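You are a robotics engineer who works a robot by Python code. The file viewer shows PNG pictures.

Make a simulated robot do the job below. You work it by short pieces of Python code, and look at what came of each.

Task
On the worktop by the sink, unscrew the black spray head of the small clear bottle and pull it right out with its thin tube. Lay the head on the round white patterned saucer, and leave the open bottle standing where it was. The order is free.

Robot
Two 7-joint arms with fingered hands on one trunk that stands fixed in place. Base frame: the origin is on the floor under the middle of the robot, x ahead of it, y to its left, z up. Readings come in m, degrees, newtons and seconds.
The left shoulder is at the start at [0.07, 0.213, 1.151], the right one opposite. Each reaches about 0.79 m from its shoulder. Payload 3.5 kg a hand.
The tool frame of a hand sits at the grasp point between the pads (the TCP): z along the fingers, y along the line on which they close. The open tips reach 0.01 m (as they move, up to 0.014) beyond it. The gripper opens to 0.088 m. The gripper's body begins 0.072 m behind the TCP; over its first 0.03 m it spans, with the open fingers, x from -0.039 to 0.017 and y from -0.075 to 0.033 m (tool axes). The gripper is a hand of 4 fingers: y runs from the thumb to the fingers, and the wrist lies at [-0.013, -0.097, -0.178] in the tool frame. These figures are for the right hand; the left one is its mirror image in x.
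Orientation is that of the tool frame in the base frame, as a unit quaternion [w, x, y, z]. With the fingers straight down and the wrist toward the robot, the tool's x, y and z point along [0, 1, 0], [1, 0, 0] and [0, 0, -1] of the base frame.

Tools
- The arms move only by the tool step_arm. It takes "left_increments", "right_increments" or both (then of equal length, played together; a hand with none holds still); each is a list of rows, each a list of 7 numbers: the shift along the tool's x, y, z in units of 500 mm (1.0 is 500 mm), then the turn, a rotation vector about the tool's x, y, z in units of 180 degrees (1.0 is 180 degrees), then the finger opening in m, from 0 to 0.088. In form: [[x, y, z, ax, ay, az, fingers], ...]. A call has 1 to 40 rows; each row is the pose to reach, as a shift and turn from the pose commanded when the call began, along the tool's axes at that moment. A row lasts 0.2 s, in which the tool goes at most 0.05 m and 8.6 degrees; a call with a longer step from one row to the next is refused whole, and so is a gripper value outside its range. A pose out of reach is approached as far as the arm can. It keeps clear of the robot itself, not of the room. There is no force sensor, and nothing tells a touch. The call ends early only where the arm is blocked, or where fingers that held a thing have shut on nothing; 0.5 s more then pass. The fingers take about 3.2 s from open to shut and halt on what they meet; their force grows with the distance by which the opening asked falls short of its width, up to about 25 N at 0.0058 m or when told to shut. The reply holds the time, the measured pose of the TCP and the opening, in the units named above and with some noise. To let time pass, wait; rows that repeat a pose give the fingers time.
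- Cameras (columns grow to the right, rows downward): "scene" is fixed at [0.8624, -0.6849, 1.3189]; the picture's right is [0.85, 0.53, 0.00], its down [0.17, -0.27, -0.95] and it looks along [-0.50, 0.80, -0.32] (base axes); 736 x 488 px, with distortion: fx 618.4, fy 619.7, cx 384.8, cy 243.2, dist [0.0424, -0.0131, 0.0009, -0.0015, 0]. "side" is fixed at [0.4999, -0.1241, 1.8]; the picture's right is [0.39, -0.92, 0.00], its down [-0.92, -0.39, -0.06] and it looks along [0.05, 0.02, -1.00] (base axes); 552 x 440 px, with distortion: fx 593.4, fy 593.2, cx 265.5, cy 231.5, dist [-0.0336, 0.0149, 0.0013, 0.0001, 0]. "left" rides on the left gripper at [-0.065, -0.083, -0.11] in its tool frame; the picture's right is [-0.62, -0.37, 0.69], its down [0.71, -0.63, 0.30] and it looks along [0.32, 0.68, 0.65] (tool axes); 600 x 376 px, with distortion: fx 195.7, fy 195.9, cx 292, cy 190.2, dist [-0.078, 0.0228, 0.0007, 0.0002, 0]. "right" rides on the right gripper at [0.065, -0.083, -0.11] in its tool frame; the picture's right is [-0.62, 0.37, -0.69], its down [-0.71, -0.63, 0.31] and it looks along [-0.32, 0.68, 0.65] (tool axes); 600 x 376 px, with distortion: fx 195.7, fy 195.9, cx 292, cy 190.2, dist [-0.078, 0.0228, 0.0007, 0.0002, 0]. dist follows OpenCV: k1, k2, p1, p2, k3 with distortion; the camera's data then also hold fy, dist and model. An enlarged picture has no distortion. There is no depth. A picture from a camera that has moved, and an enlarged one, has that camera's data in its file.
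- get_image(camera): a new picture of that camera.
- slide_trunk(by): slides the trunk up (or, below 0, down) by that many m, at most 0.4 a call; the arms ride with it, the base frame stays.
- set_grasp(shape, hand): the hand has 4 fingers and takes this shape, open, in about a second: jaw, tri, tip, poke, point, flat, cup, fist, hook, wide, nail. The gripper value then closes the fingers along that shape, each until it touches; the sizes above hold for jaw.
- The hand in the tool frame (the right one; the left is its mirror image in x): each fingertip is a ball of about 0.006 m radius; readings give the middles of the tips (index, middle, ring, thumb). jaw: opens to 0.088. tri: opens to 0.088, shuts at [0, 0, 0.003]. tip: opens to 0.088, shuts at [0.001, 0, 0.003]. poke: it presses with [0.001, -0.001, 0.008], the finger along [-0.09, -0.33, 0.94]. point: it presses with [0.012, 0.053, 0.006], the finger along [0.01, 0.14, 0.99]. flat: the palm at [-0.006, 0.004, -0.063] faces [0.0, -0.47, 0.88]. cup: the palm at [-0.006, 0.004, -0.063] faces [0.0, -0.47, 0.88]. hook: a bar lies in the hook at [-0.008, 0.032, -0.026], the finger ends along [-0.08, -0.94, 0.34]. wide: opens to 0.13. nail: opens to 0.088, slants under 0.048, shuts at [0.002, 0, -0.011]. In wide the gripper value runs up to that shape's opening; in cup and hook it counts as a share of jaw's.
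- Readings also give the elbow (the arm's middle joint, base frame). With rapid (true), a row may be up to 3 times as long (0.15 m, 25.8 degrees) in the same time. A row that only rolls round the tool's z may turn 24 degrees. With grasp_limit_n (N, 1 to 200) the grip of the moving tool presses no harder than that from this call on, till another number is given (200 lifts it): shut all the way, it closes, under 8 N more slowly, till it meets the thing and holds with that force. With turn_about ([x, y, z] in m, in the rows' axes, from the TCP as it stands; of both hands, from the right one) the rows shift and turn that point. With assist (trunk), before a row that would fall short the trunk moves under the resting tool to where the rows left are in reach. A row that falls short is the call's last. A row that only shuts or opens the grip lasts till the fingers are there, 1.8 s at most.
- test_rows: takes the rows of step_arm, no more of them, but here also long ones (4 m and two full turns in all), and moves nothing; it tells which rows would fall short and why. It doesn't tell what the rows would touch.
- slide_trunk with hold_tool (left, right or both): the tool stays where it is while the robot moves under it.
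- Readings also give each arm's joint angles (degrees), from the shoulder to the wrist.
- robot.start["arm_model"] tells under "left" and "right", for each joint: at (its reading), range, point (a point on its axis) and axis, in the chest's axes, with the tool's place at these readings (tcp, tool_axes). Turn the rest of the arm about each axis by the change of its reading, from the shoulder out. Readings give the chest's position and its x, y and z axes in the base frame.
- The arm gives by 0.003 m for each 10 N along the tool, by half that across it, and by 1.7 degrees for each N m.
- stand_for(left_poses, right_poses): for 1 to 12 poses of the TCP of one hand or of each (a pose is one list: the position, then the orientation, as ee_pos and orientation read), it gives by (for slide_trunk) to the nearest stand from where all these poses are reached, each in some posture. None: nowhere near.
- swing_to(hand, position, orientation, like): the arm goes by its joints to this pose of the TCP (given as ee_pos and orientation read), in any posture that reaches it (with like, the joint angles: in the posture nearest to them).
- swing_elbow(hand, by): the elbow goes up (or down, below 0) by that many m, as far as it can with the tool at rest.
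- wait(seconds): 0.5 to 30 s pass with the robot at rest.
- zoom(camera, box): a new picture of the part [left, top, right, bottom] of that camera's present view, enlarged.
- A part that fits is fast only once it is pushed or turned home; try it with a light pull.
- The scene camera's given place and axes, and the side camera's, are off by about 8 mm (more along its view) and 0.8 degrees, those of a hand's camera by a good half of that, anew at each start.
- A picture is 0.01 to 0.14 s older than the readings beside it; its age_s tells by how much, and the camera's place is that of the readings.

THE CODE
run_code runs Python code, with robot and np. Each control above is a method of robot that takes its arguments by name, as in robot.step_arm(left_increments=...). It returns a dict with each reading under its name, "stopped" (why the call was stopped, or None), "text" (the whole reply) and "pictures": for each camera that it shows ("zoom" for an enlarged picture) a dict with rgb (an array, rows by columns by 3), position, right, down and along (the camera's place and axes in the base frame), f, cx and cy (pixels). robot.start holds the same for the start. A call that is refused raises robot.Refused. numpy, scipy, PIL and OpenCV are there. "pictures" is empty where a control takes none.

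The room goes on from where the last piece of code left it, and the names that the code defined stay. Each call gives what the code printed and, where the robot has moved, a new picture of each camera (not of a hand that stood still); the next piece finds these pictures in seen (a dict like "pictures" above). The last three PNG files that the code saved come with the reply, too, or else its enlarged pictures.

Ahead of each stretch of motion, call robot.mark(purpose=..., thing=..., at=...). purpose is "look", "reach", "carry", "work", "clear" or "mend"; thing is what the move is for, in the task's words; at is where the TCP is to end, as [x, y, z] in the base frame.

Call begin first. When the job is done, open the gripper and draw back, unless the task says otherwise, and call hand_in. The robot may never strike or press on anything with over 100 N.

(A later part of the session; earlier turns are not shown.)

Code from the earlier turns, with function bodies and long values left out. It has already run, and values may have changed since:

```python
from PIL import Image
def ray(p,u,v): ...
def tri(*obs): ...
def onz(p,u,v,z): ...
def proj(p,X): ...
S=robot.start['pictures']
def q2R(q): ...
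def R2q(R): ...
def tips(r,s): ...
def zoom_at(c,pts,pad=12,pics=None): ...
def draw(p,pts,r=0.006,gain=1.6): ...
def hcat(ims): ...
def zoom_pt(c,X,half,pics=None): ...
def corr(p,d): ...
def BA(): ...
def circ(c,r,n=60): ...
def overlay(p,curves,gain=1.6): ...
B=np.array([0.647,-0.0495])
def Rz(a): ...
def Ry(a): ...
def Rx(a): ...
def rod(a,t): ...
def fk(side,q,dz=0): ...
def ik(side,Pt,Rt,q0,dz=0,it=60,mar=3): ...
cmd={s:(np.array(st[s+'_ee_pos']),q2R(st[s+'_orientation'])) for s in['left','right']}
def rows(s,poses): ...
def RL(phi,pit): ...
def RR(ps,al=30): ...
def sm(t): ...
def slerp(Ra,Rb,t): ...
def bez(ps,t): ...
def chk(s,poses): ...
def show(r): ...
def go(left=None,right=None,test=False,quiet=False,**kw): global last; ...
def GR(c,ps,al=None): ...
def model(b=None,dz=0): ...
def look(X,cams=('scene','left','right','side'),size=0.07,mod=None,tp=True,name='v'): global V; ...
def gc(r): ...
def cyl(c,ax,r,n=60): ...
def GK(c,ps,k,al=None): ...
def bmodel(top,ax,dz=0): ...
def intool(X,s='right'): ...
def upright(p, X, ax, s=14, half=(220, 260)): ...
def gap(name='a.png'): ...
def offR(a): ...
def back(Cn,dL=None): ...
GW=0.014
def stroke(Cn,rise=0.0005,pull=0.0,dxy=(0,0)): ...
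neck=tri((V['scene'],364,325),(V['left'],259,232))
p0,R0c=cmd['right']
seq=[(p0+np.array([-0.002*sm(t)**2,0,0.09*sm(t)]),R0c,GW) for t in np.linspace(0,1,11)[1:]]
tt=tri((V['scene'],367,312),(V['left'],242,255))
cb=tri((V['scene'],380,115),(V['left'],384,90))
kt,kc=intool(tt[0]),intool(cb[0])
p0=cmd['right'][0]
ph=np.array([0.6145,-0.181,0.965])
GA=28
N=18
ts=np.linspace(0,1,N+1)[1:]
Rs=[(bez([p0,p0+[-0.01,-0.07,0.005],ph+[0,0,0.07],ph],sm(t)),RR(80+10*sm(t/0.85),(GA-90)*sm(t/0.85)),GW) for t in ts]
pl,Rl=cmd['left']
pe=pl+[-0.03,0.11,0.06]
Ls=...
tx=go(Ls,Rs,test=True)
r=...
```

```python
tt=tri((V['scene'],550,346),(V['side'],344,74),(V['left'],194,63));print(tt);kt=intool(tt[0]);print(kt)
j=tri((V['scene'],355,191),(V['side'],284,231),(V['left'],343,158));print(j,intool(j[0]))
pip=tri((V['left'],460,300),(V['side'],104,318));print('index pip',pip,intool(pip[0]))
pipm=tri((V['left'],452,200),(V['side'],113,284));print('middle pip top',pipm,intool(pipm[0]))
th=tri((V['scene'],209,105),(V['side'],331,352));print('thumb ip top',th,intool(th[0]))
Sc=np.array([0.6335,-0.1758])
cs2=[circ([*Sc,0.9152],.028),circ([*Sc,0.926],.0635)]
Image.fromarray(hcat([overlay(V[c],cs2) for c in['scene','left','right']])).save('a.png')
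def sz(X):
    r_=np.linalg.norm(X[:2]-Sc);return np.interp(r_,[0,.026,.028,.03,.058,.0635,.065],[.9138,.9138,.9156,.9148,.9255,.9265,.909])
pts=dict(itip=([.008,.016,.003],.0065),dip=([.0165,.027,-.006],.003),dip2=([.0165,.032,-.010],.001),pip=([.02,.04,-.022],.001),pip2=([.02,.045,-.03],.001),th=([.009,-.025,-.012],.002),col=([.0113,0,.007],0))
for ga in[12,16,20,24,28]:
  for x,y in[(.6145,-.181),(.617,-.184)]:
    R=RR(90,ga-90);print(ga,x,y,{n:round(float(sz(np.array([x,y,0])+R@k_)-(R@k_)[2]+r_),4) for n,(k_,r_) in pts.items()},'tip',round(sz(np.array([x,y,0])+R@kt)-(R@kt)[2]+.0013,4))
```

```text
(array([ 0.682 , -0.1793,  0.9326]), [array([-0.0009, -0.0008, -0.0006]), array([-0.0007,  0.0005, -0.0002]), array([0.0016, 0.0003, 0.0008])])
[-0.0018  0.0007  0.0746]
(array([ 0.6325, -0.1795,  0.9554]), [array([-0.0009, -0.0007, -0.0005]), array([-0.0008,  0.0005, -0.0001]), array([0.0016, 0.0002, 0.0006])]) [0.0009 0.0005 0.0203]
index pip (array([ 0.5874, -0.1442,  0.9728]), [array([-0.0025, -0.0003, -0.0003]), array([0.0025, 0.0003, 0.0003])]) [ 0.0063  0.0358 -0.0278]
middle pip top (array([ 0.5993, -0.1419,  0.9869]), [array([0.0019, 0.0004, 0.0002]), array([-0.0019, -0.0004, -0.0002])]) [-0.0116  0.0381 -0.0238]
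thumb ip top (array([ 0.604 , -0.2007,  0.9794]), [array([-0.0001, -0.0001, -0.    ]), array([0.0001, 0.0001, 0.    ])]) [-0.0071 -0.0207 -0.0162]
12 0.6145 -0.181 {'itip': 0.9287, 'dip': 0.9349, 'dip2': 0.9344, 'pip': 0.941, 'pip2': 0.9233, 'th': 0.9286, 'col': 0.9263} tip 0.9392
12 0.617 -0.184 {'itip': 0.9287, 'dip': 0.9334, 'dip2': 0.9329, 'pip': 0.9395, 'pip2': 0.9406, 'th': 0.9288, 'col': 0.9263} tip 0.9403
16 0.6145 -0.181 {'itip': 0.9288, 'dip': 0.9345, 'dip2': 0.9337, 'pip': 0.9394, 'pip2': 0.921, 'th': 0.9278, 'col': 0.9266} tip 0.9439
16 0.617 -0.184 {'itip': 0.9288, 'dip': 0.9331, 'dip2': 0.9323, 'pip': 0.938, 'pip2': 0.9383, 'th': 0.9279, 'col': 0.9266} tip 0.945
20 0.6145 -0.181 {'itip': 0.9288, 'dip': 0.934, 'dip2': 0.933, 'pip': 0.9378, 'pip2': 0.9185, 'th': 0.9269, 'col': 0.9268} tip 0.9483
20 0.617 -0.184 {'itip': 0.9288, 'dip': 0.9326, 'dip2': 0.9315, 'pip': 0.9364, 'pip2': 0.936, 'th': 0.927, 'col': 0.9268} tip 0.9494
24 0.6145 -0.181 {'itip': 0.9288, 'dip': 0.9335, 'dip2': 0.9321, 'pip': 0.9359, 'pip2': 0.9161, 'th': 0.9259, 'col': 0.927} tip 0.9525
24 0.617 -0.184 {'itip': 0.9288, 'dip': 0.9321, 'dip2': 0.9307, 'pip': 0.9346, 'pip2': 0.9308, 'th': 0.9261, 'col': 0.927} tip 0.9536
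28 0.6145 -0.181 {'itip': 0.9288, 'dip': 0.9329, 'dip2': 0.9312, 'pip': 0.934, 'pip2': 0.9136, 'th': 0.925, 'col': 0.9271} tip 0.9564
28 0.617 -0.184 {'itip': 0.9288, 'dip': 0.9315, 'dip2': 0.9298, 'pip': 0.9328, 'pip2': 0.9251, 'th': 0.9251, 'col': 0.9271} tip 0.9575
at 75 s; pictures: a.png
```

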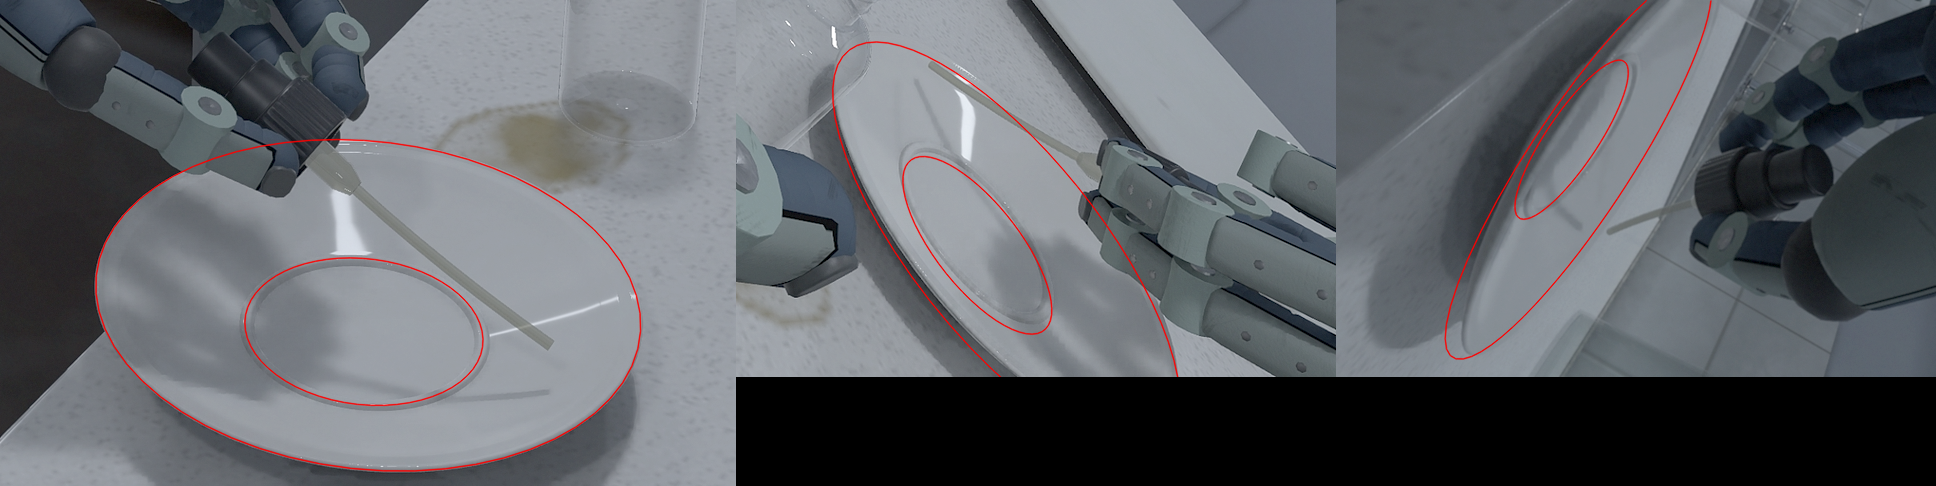

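```python
p0=cmd['right'][0];p1=np.array([0.615,-0.1845,0.9465])
robot.mark(purpose='carry',thing='black spray head',at=[0.6155,-0.1835,0.937])
seq=[(p0+(p1-p0)*sm(t),RR(90,28-9*sm(t)-90),GW) for t in np.linspace(0,1,6)[1:]]
r=go(right=seq)
print(np.array(r['right_ee_pos'])+q2R(r['right_orientation'])@kt)
look(np.array([0.63,-0.178,0.93]),size=0.06,tp=False,name='w')
```

```text
stopped None clock 76.1
left [0.6193, 0.0609, 1.0177] err mm [-1.4  1.3  1.1] deg [ 0.18 -0.12 -0.11] w 0.0754 [[-0.0077, 0.0423, 0.0044], [0.0067, 0.044, 0.0029], [0.0214, -0.0062, -0.046], [0.0003, -0.0443, 0.0036]] [86.8, 44.3, 64.9, 87.4, -24.1, -7.6, -4.3]
right [0.6145, -0.1833, 0.9476] err mm [-0.5  1.2  1.1] deg [-0.09 -0.2  -0.07] w 0.017 [[0.0065, 0.0142, 0.0032], [-0.007, 0.0134, 0.0029], [-0.0205, -0.0033, -0.0545], [0.0001, -0.0148, 0.002]] [116.3, 35.0, 10.1, 102.1, -47.1, 15.4, -153.2]
[ 0.6857 -0.1827  0.9252]
at 76 s; pictures: scene, right, side, w0.png, w1.png
```

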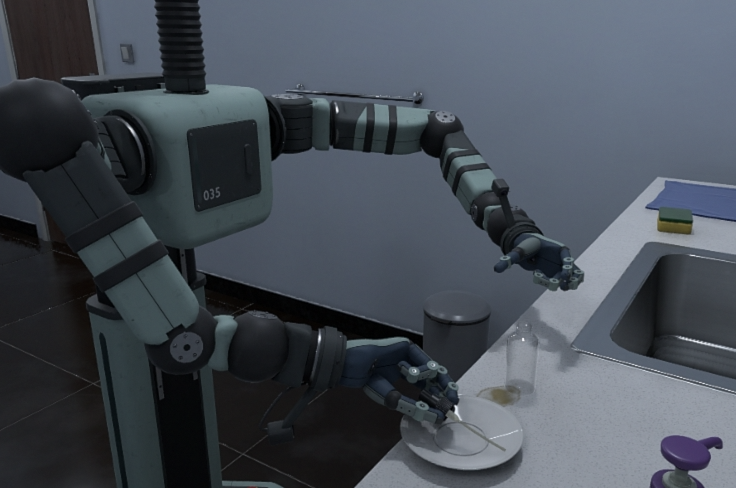

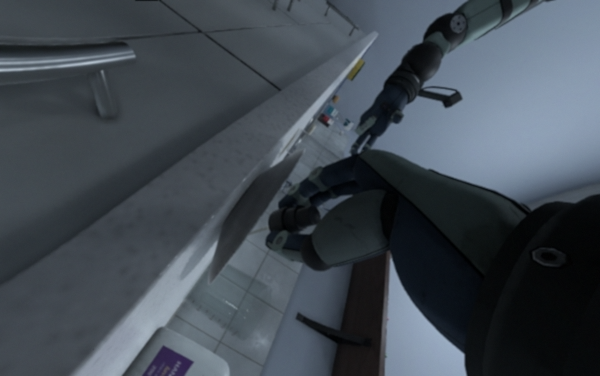

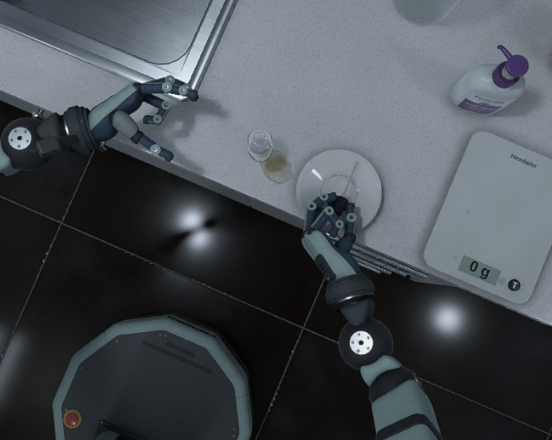

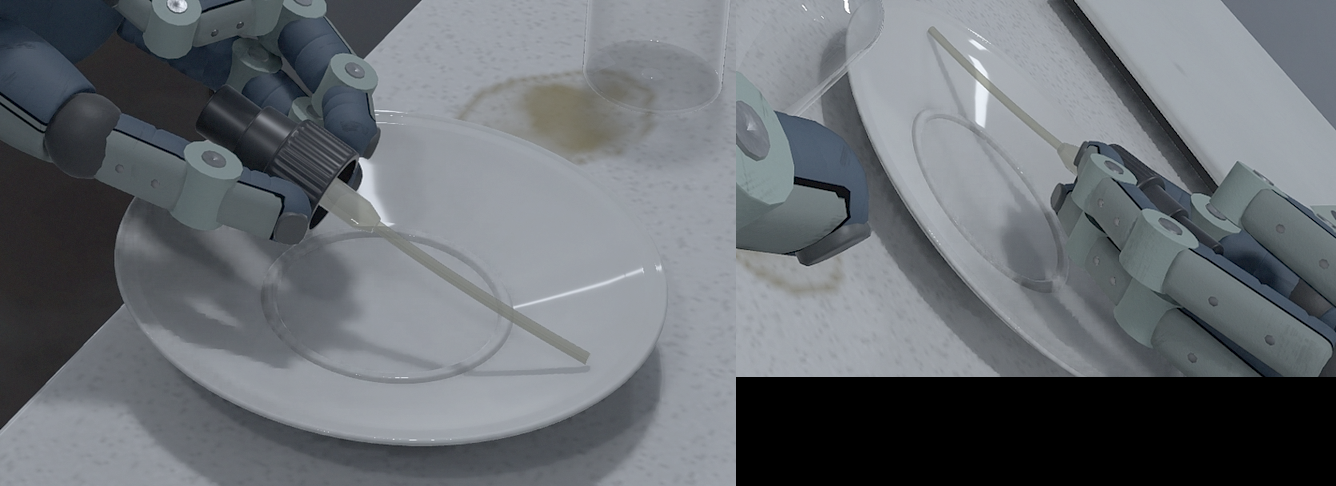

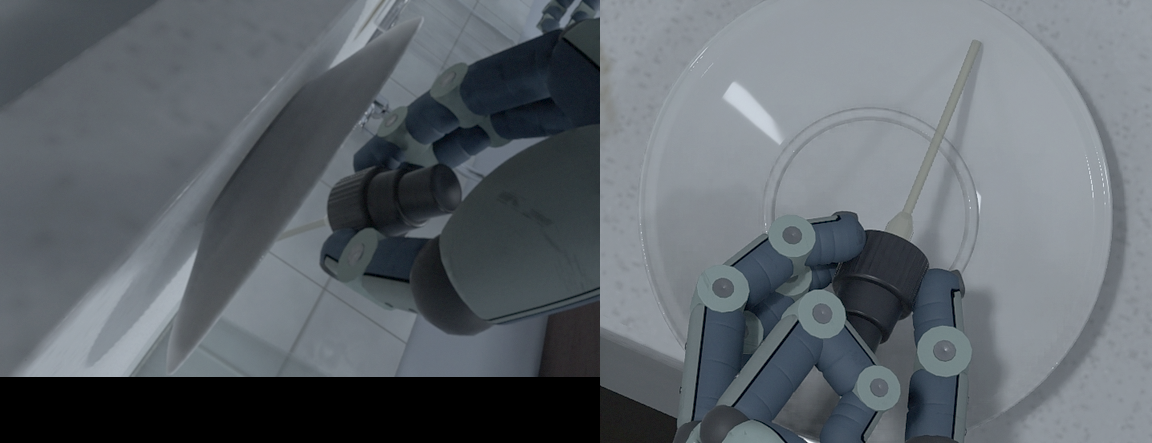

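```python
p0=cmd['right'][0];p1=np.array([0.6145,-0.1845,0.9355])
seq=[(p0+(p1-p0)*sm(t),RR(90,19-1.5*sm(t)-90),GW) for t in np.linspace(0,1,7)[1:]]
r=go(right=seq,grasp_limit_n=3)
look(np.array([0.63,-0.178,0.93]),size=0.06,tp=False,name='w')
```

```text
stopped None clock 77.6
left [0.6192, 0.0609, 1.0178] err mm [-1.5  1.3  1.2] deg [ 0.18 -0.12 -0.11] w 0.0754 [[-0.0077, 0.0423, 0.0044], [0.0067, 0.044, 0.0029], [0.0214, -0.0062, -0.046], [0.0003, -0.0443, 0.0036]] [86.8, 44.3, 64.9, 87.4, -24.1, -7.6, -4.3]
right [0.6145, -0.1844, 0.9347] err mm [ 0.   0.1 -0.8] deg [-0.09 -0.19 -0.07] w 0.0176 [[0.0075, 0.0148, 0.0034], [-0.0073, 0.0147, 0.0032], [-0.0206, -0.0043, -0.0518], [0.0001, -0.0148, 0.002]] [112.8, 34.9, 10.6, 100.6, -49.8, 16.1, -155.8]
at 78 s; pictures: scene, right, side, w0.png, w1.png
```

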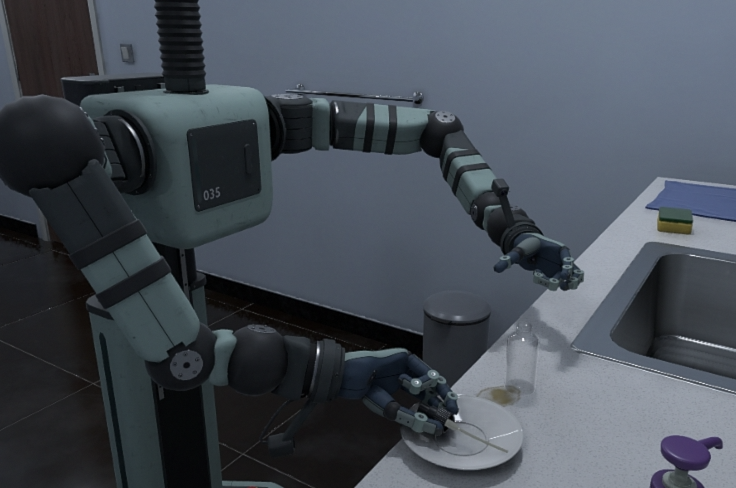

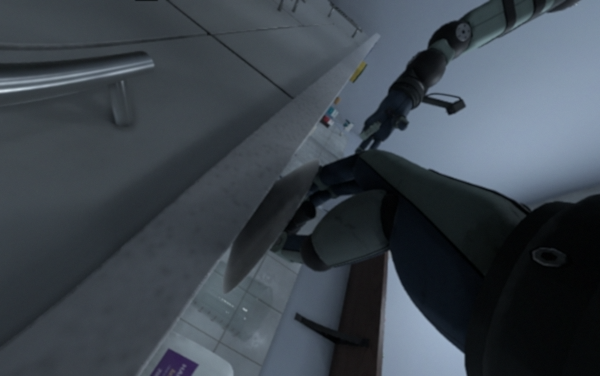

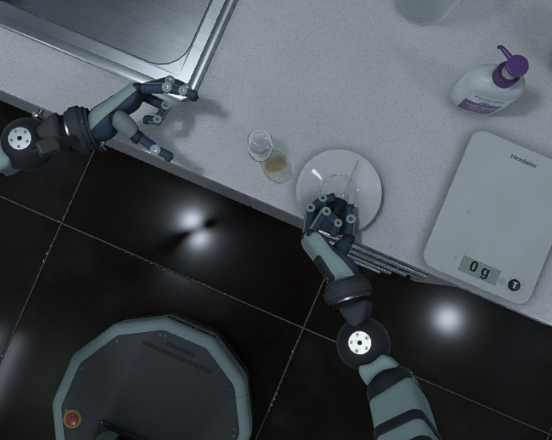

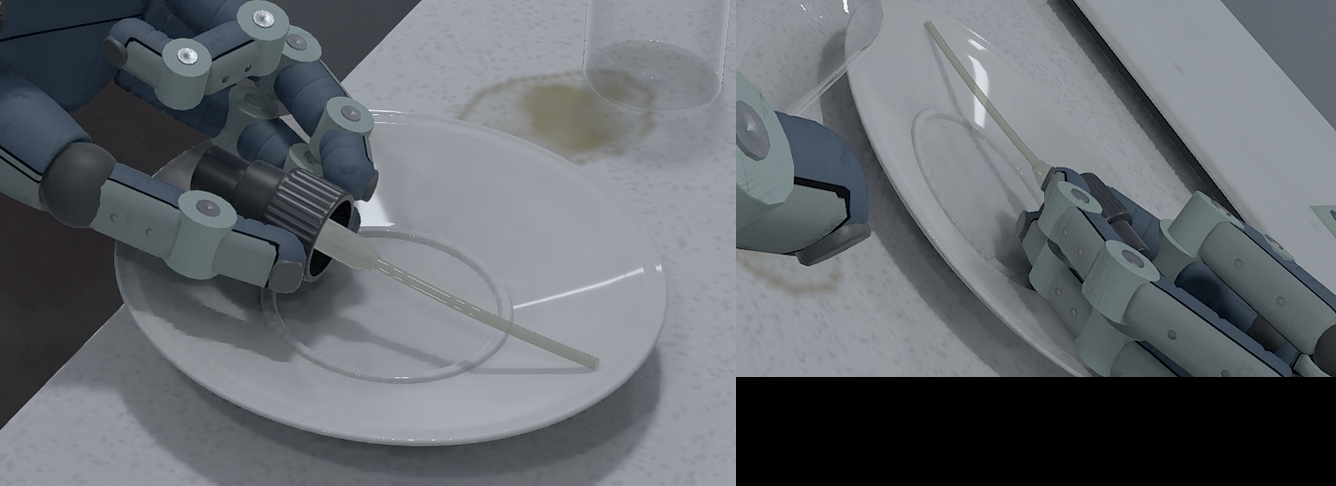

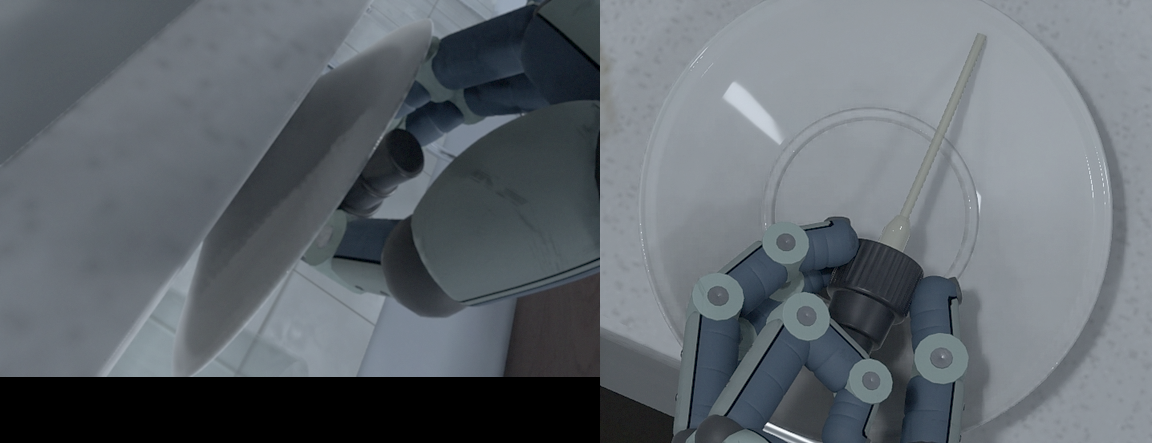

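```python
p0,Rc=cmd['right']
robot.mark(purpose='clear',thing='black spray head',at=[0.56,-0.2,1.04])
r=go(right=[(p0+[0,0,0.0003*i],Rc,g) for i,g in enumerate([0.021,0.025,0.029,0.034])])
look(np.array([0.63,-0.178,0.93]),cams=('scene','side'),size=0.06,tp=False,name='w')
```

```text
stopped None clock 79.9
left [0.6192, 0.0609, 1.0178] err mm [-1.5  1.3  1.2] deg [ 0.18 -0.12 -0.11] w 0.0754 [[-0.0077, 0.0423, 0.0044], [0.0067, 0.044, 0.0029], [0.0214, -0.0062, -0.046], [0.0003, -0.0443, 0.0036]] [86.8, 44.3, 64.9, 87.4, -24.1, -7.6, -4.3]
right [0.614, -0.1833, 0.9374] err mm [-0.5  1.2  1. ] deg [-0.09 -0.19 -0.07] w 0.0329 [[0.0062, 0.0232, 0.0025], [-0.0072, 0.0227, 0.0039], [-0.0207, -0.0062, -0.0475], [0.0004, -0.0246, 0.0022]] [113.2, 34.9, 10.5, 100.8, -49.6, 16.1, -155.7]
at 80 s; pictures: scene, right, side, w0.png
```

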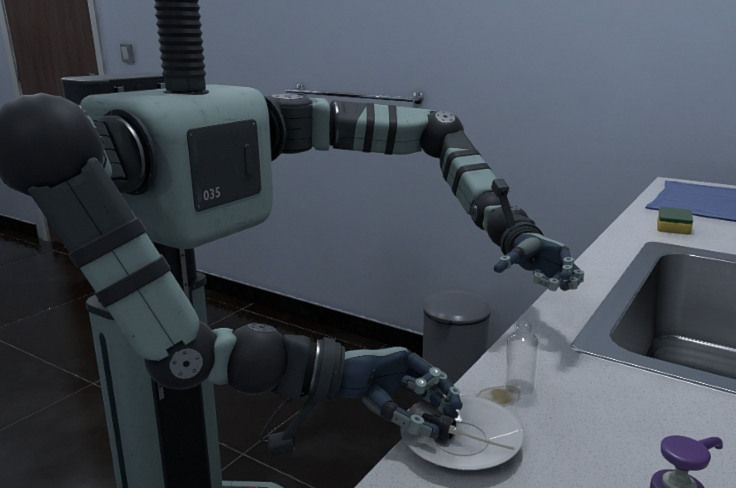

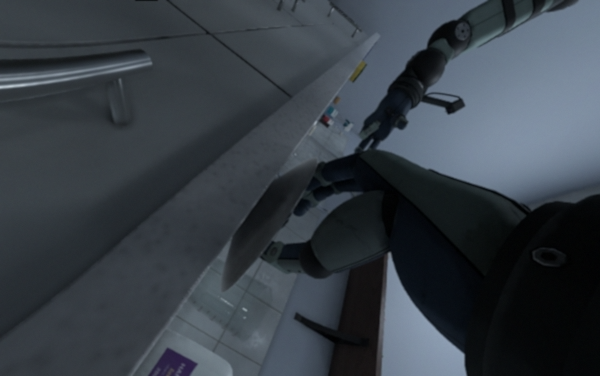

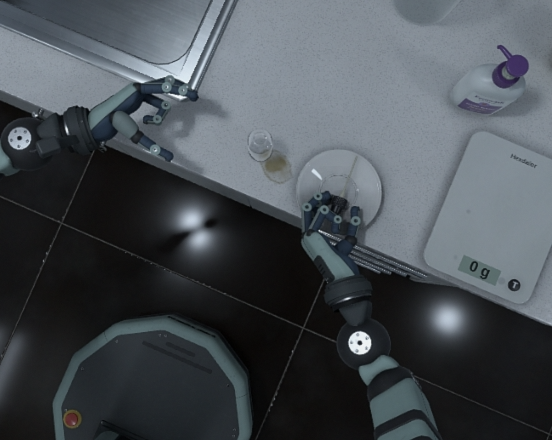

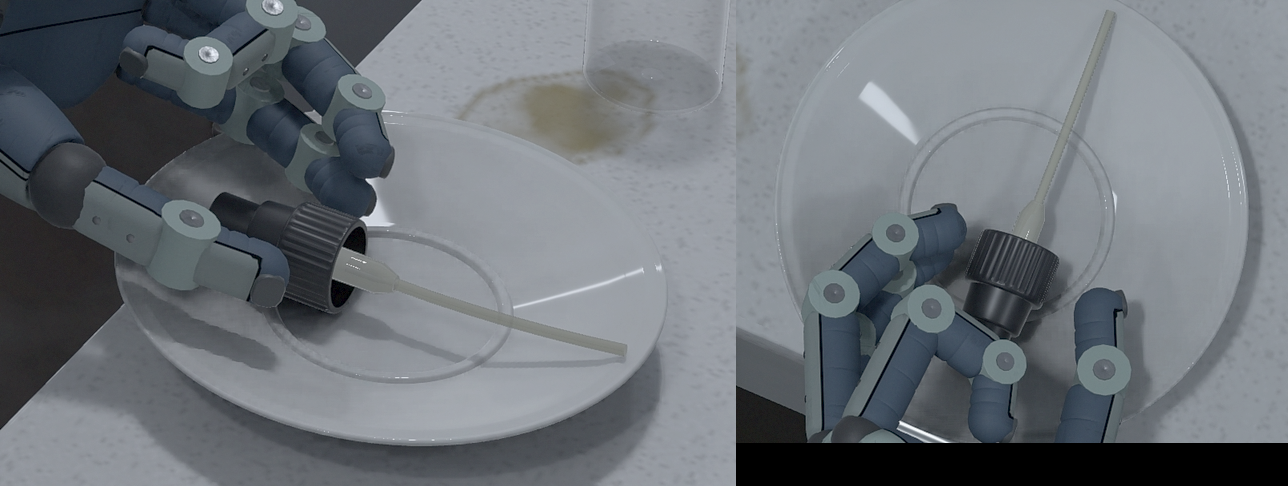

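```python
p0,Rc=cmd['right'];pe=np.array([0.555,-0.215,1.05])
seq=[(bez([p0,p0+[0,0,0.07],pe],sm(t)),RR(90,-72.5+15*sm(t)),0.034+0.041*float(np.clip((t-0.25)/0.75,0,1))) for t in np.linspace(0,1,11)[1:]]
tx=go(right=seq,test=True);print(tx)
if 'short' not in tx:
    r=go(right=seq)
    look(np.array([0.64,-0.12,0.94]),cams=('scene','side'),size=0.11,tp=False,mod=[circ([*B,0.9104],.0185),circ([*Sc,0.926],.0635)],name='w')
    ims=[]
    for c in['scene','side']:
        a=robot.get_image(camera=c)['pictures'][c]['rgb'].astype(float);ims.append(np.clip(np.abs(a-S[c]['rgb'])*3,0,255).astype(np.uint8))
    Image.fromarray(hcat(ims)).save('diff.png')
```

```text
every row is in reach
right fingertips at the last pose, as now bent (base frame): [[0.553, -0.191, 1.043], [0.562, -0.191, 1.055], [0.526, -0.22, 1.094], [0.557, -0.238, 1.049]]
stopped None clock 82.5
left [0.6193, 0.0606, 1.0177] err mm [-1.4  1.   1.1] deg [ 0.18 -0.12 -0.11] w 0.0754 [[-0.0077, 0.0423, 0.0044], [0.0067, 0.044, 0.0029], [0.0214, -0.0062, -0.046], [0.0003, -0.0443, 0.0036]] [86.7, 44.2, 64.9, 87.2, -24.1, -7.7, -4.3]
right [0.5551, -0.2138, 1.0509] err mm [0.1 1.2 0.9] deg [ 0.06 -0.4  -0.1 ] w 0.0761 [[0.0074, 0.0431, 0.004], [-0.0068, 0.0429, 0.0037], [-0.0207, -0.0062, -0.0475], [0.0, -0.0445, 0.0032]] [152.3, 37.0, -3.0, 117.7, -29.0, -0.2, -133.4]
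at 83 s; pictures: scene, right, side, w0.png, diff.png
```

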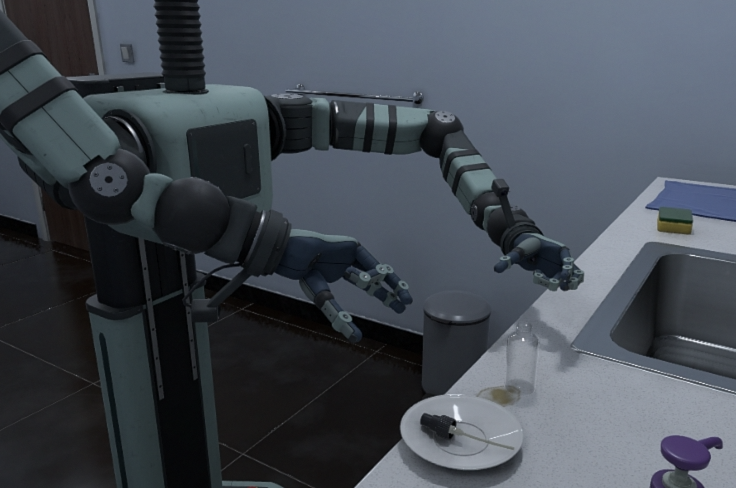

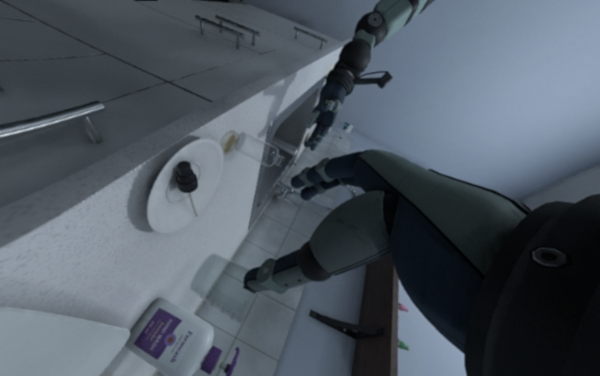

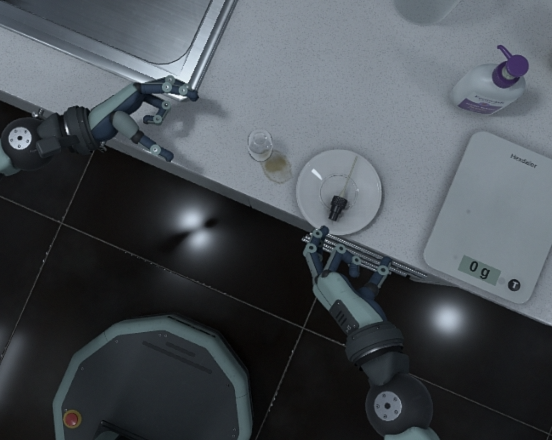

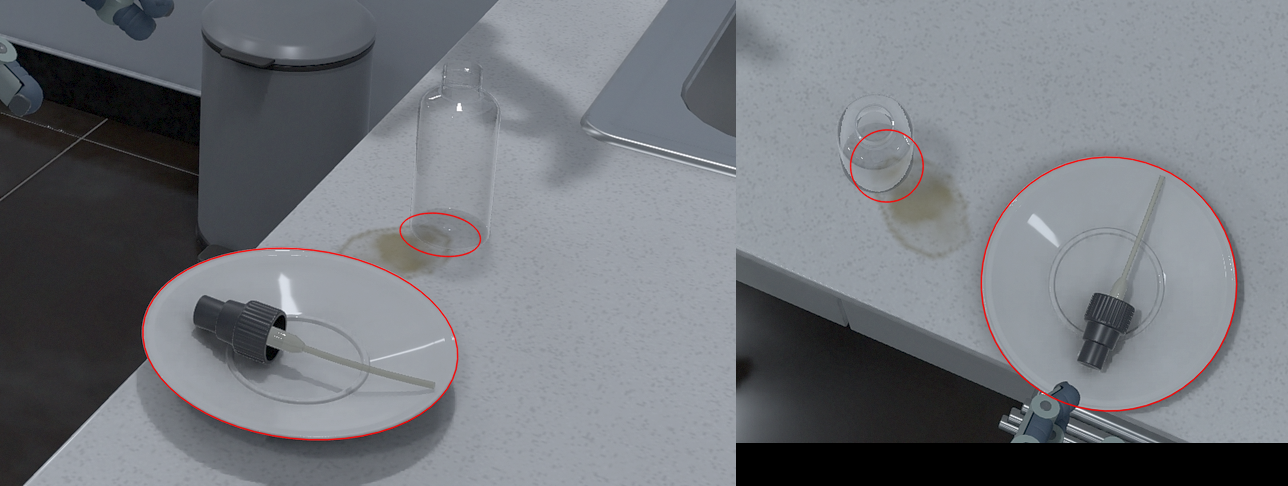

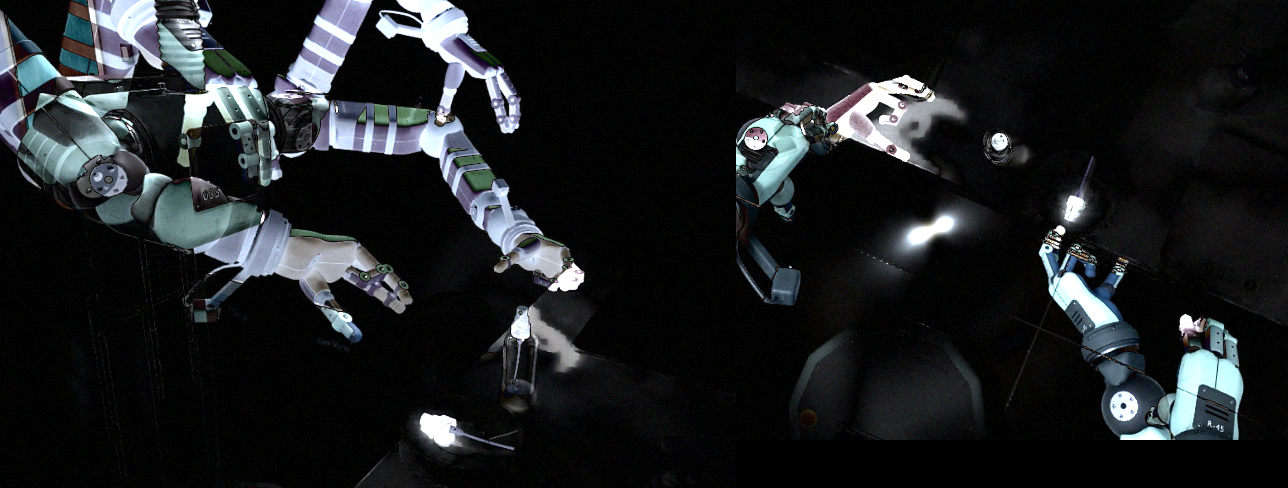

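Request:
hand_in()

```text
Handed in.
```

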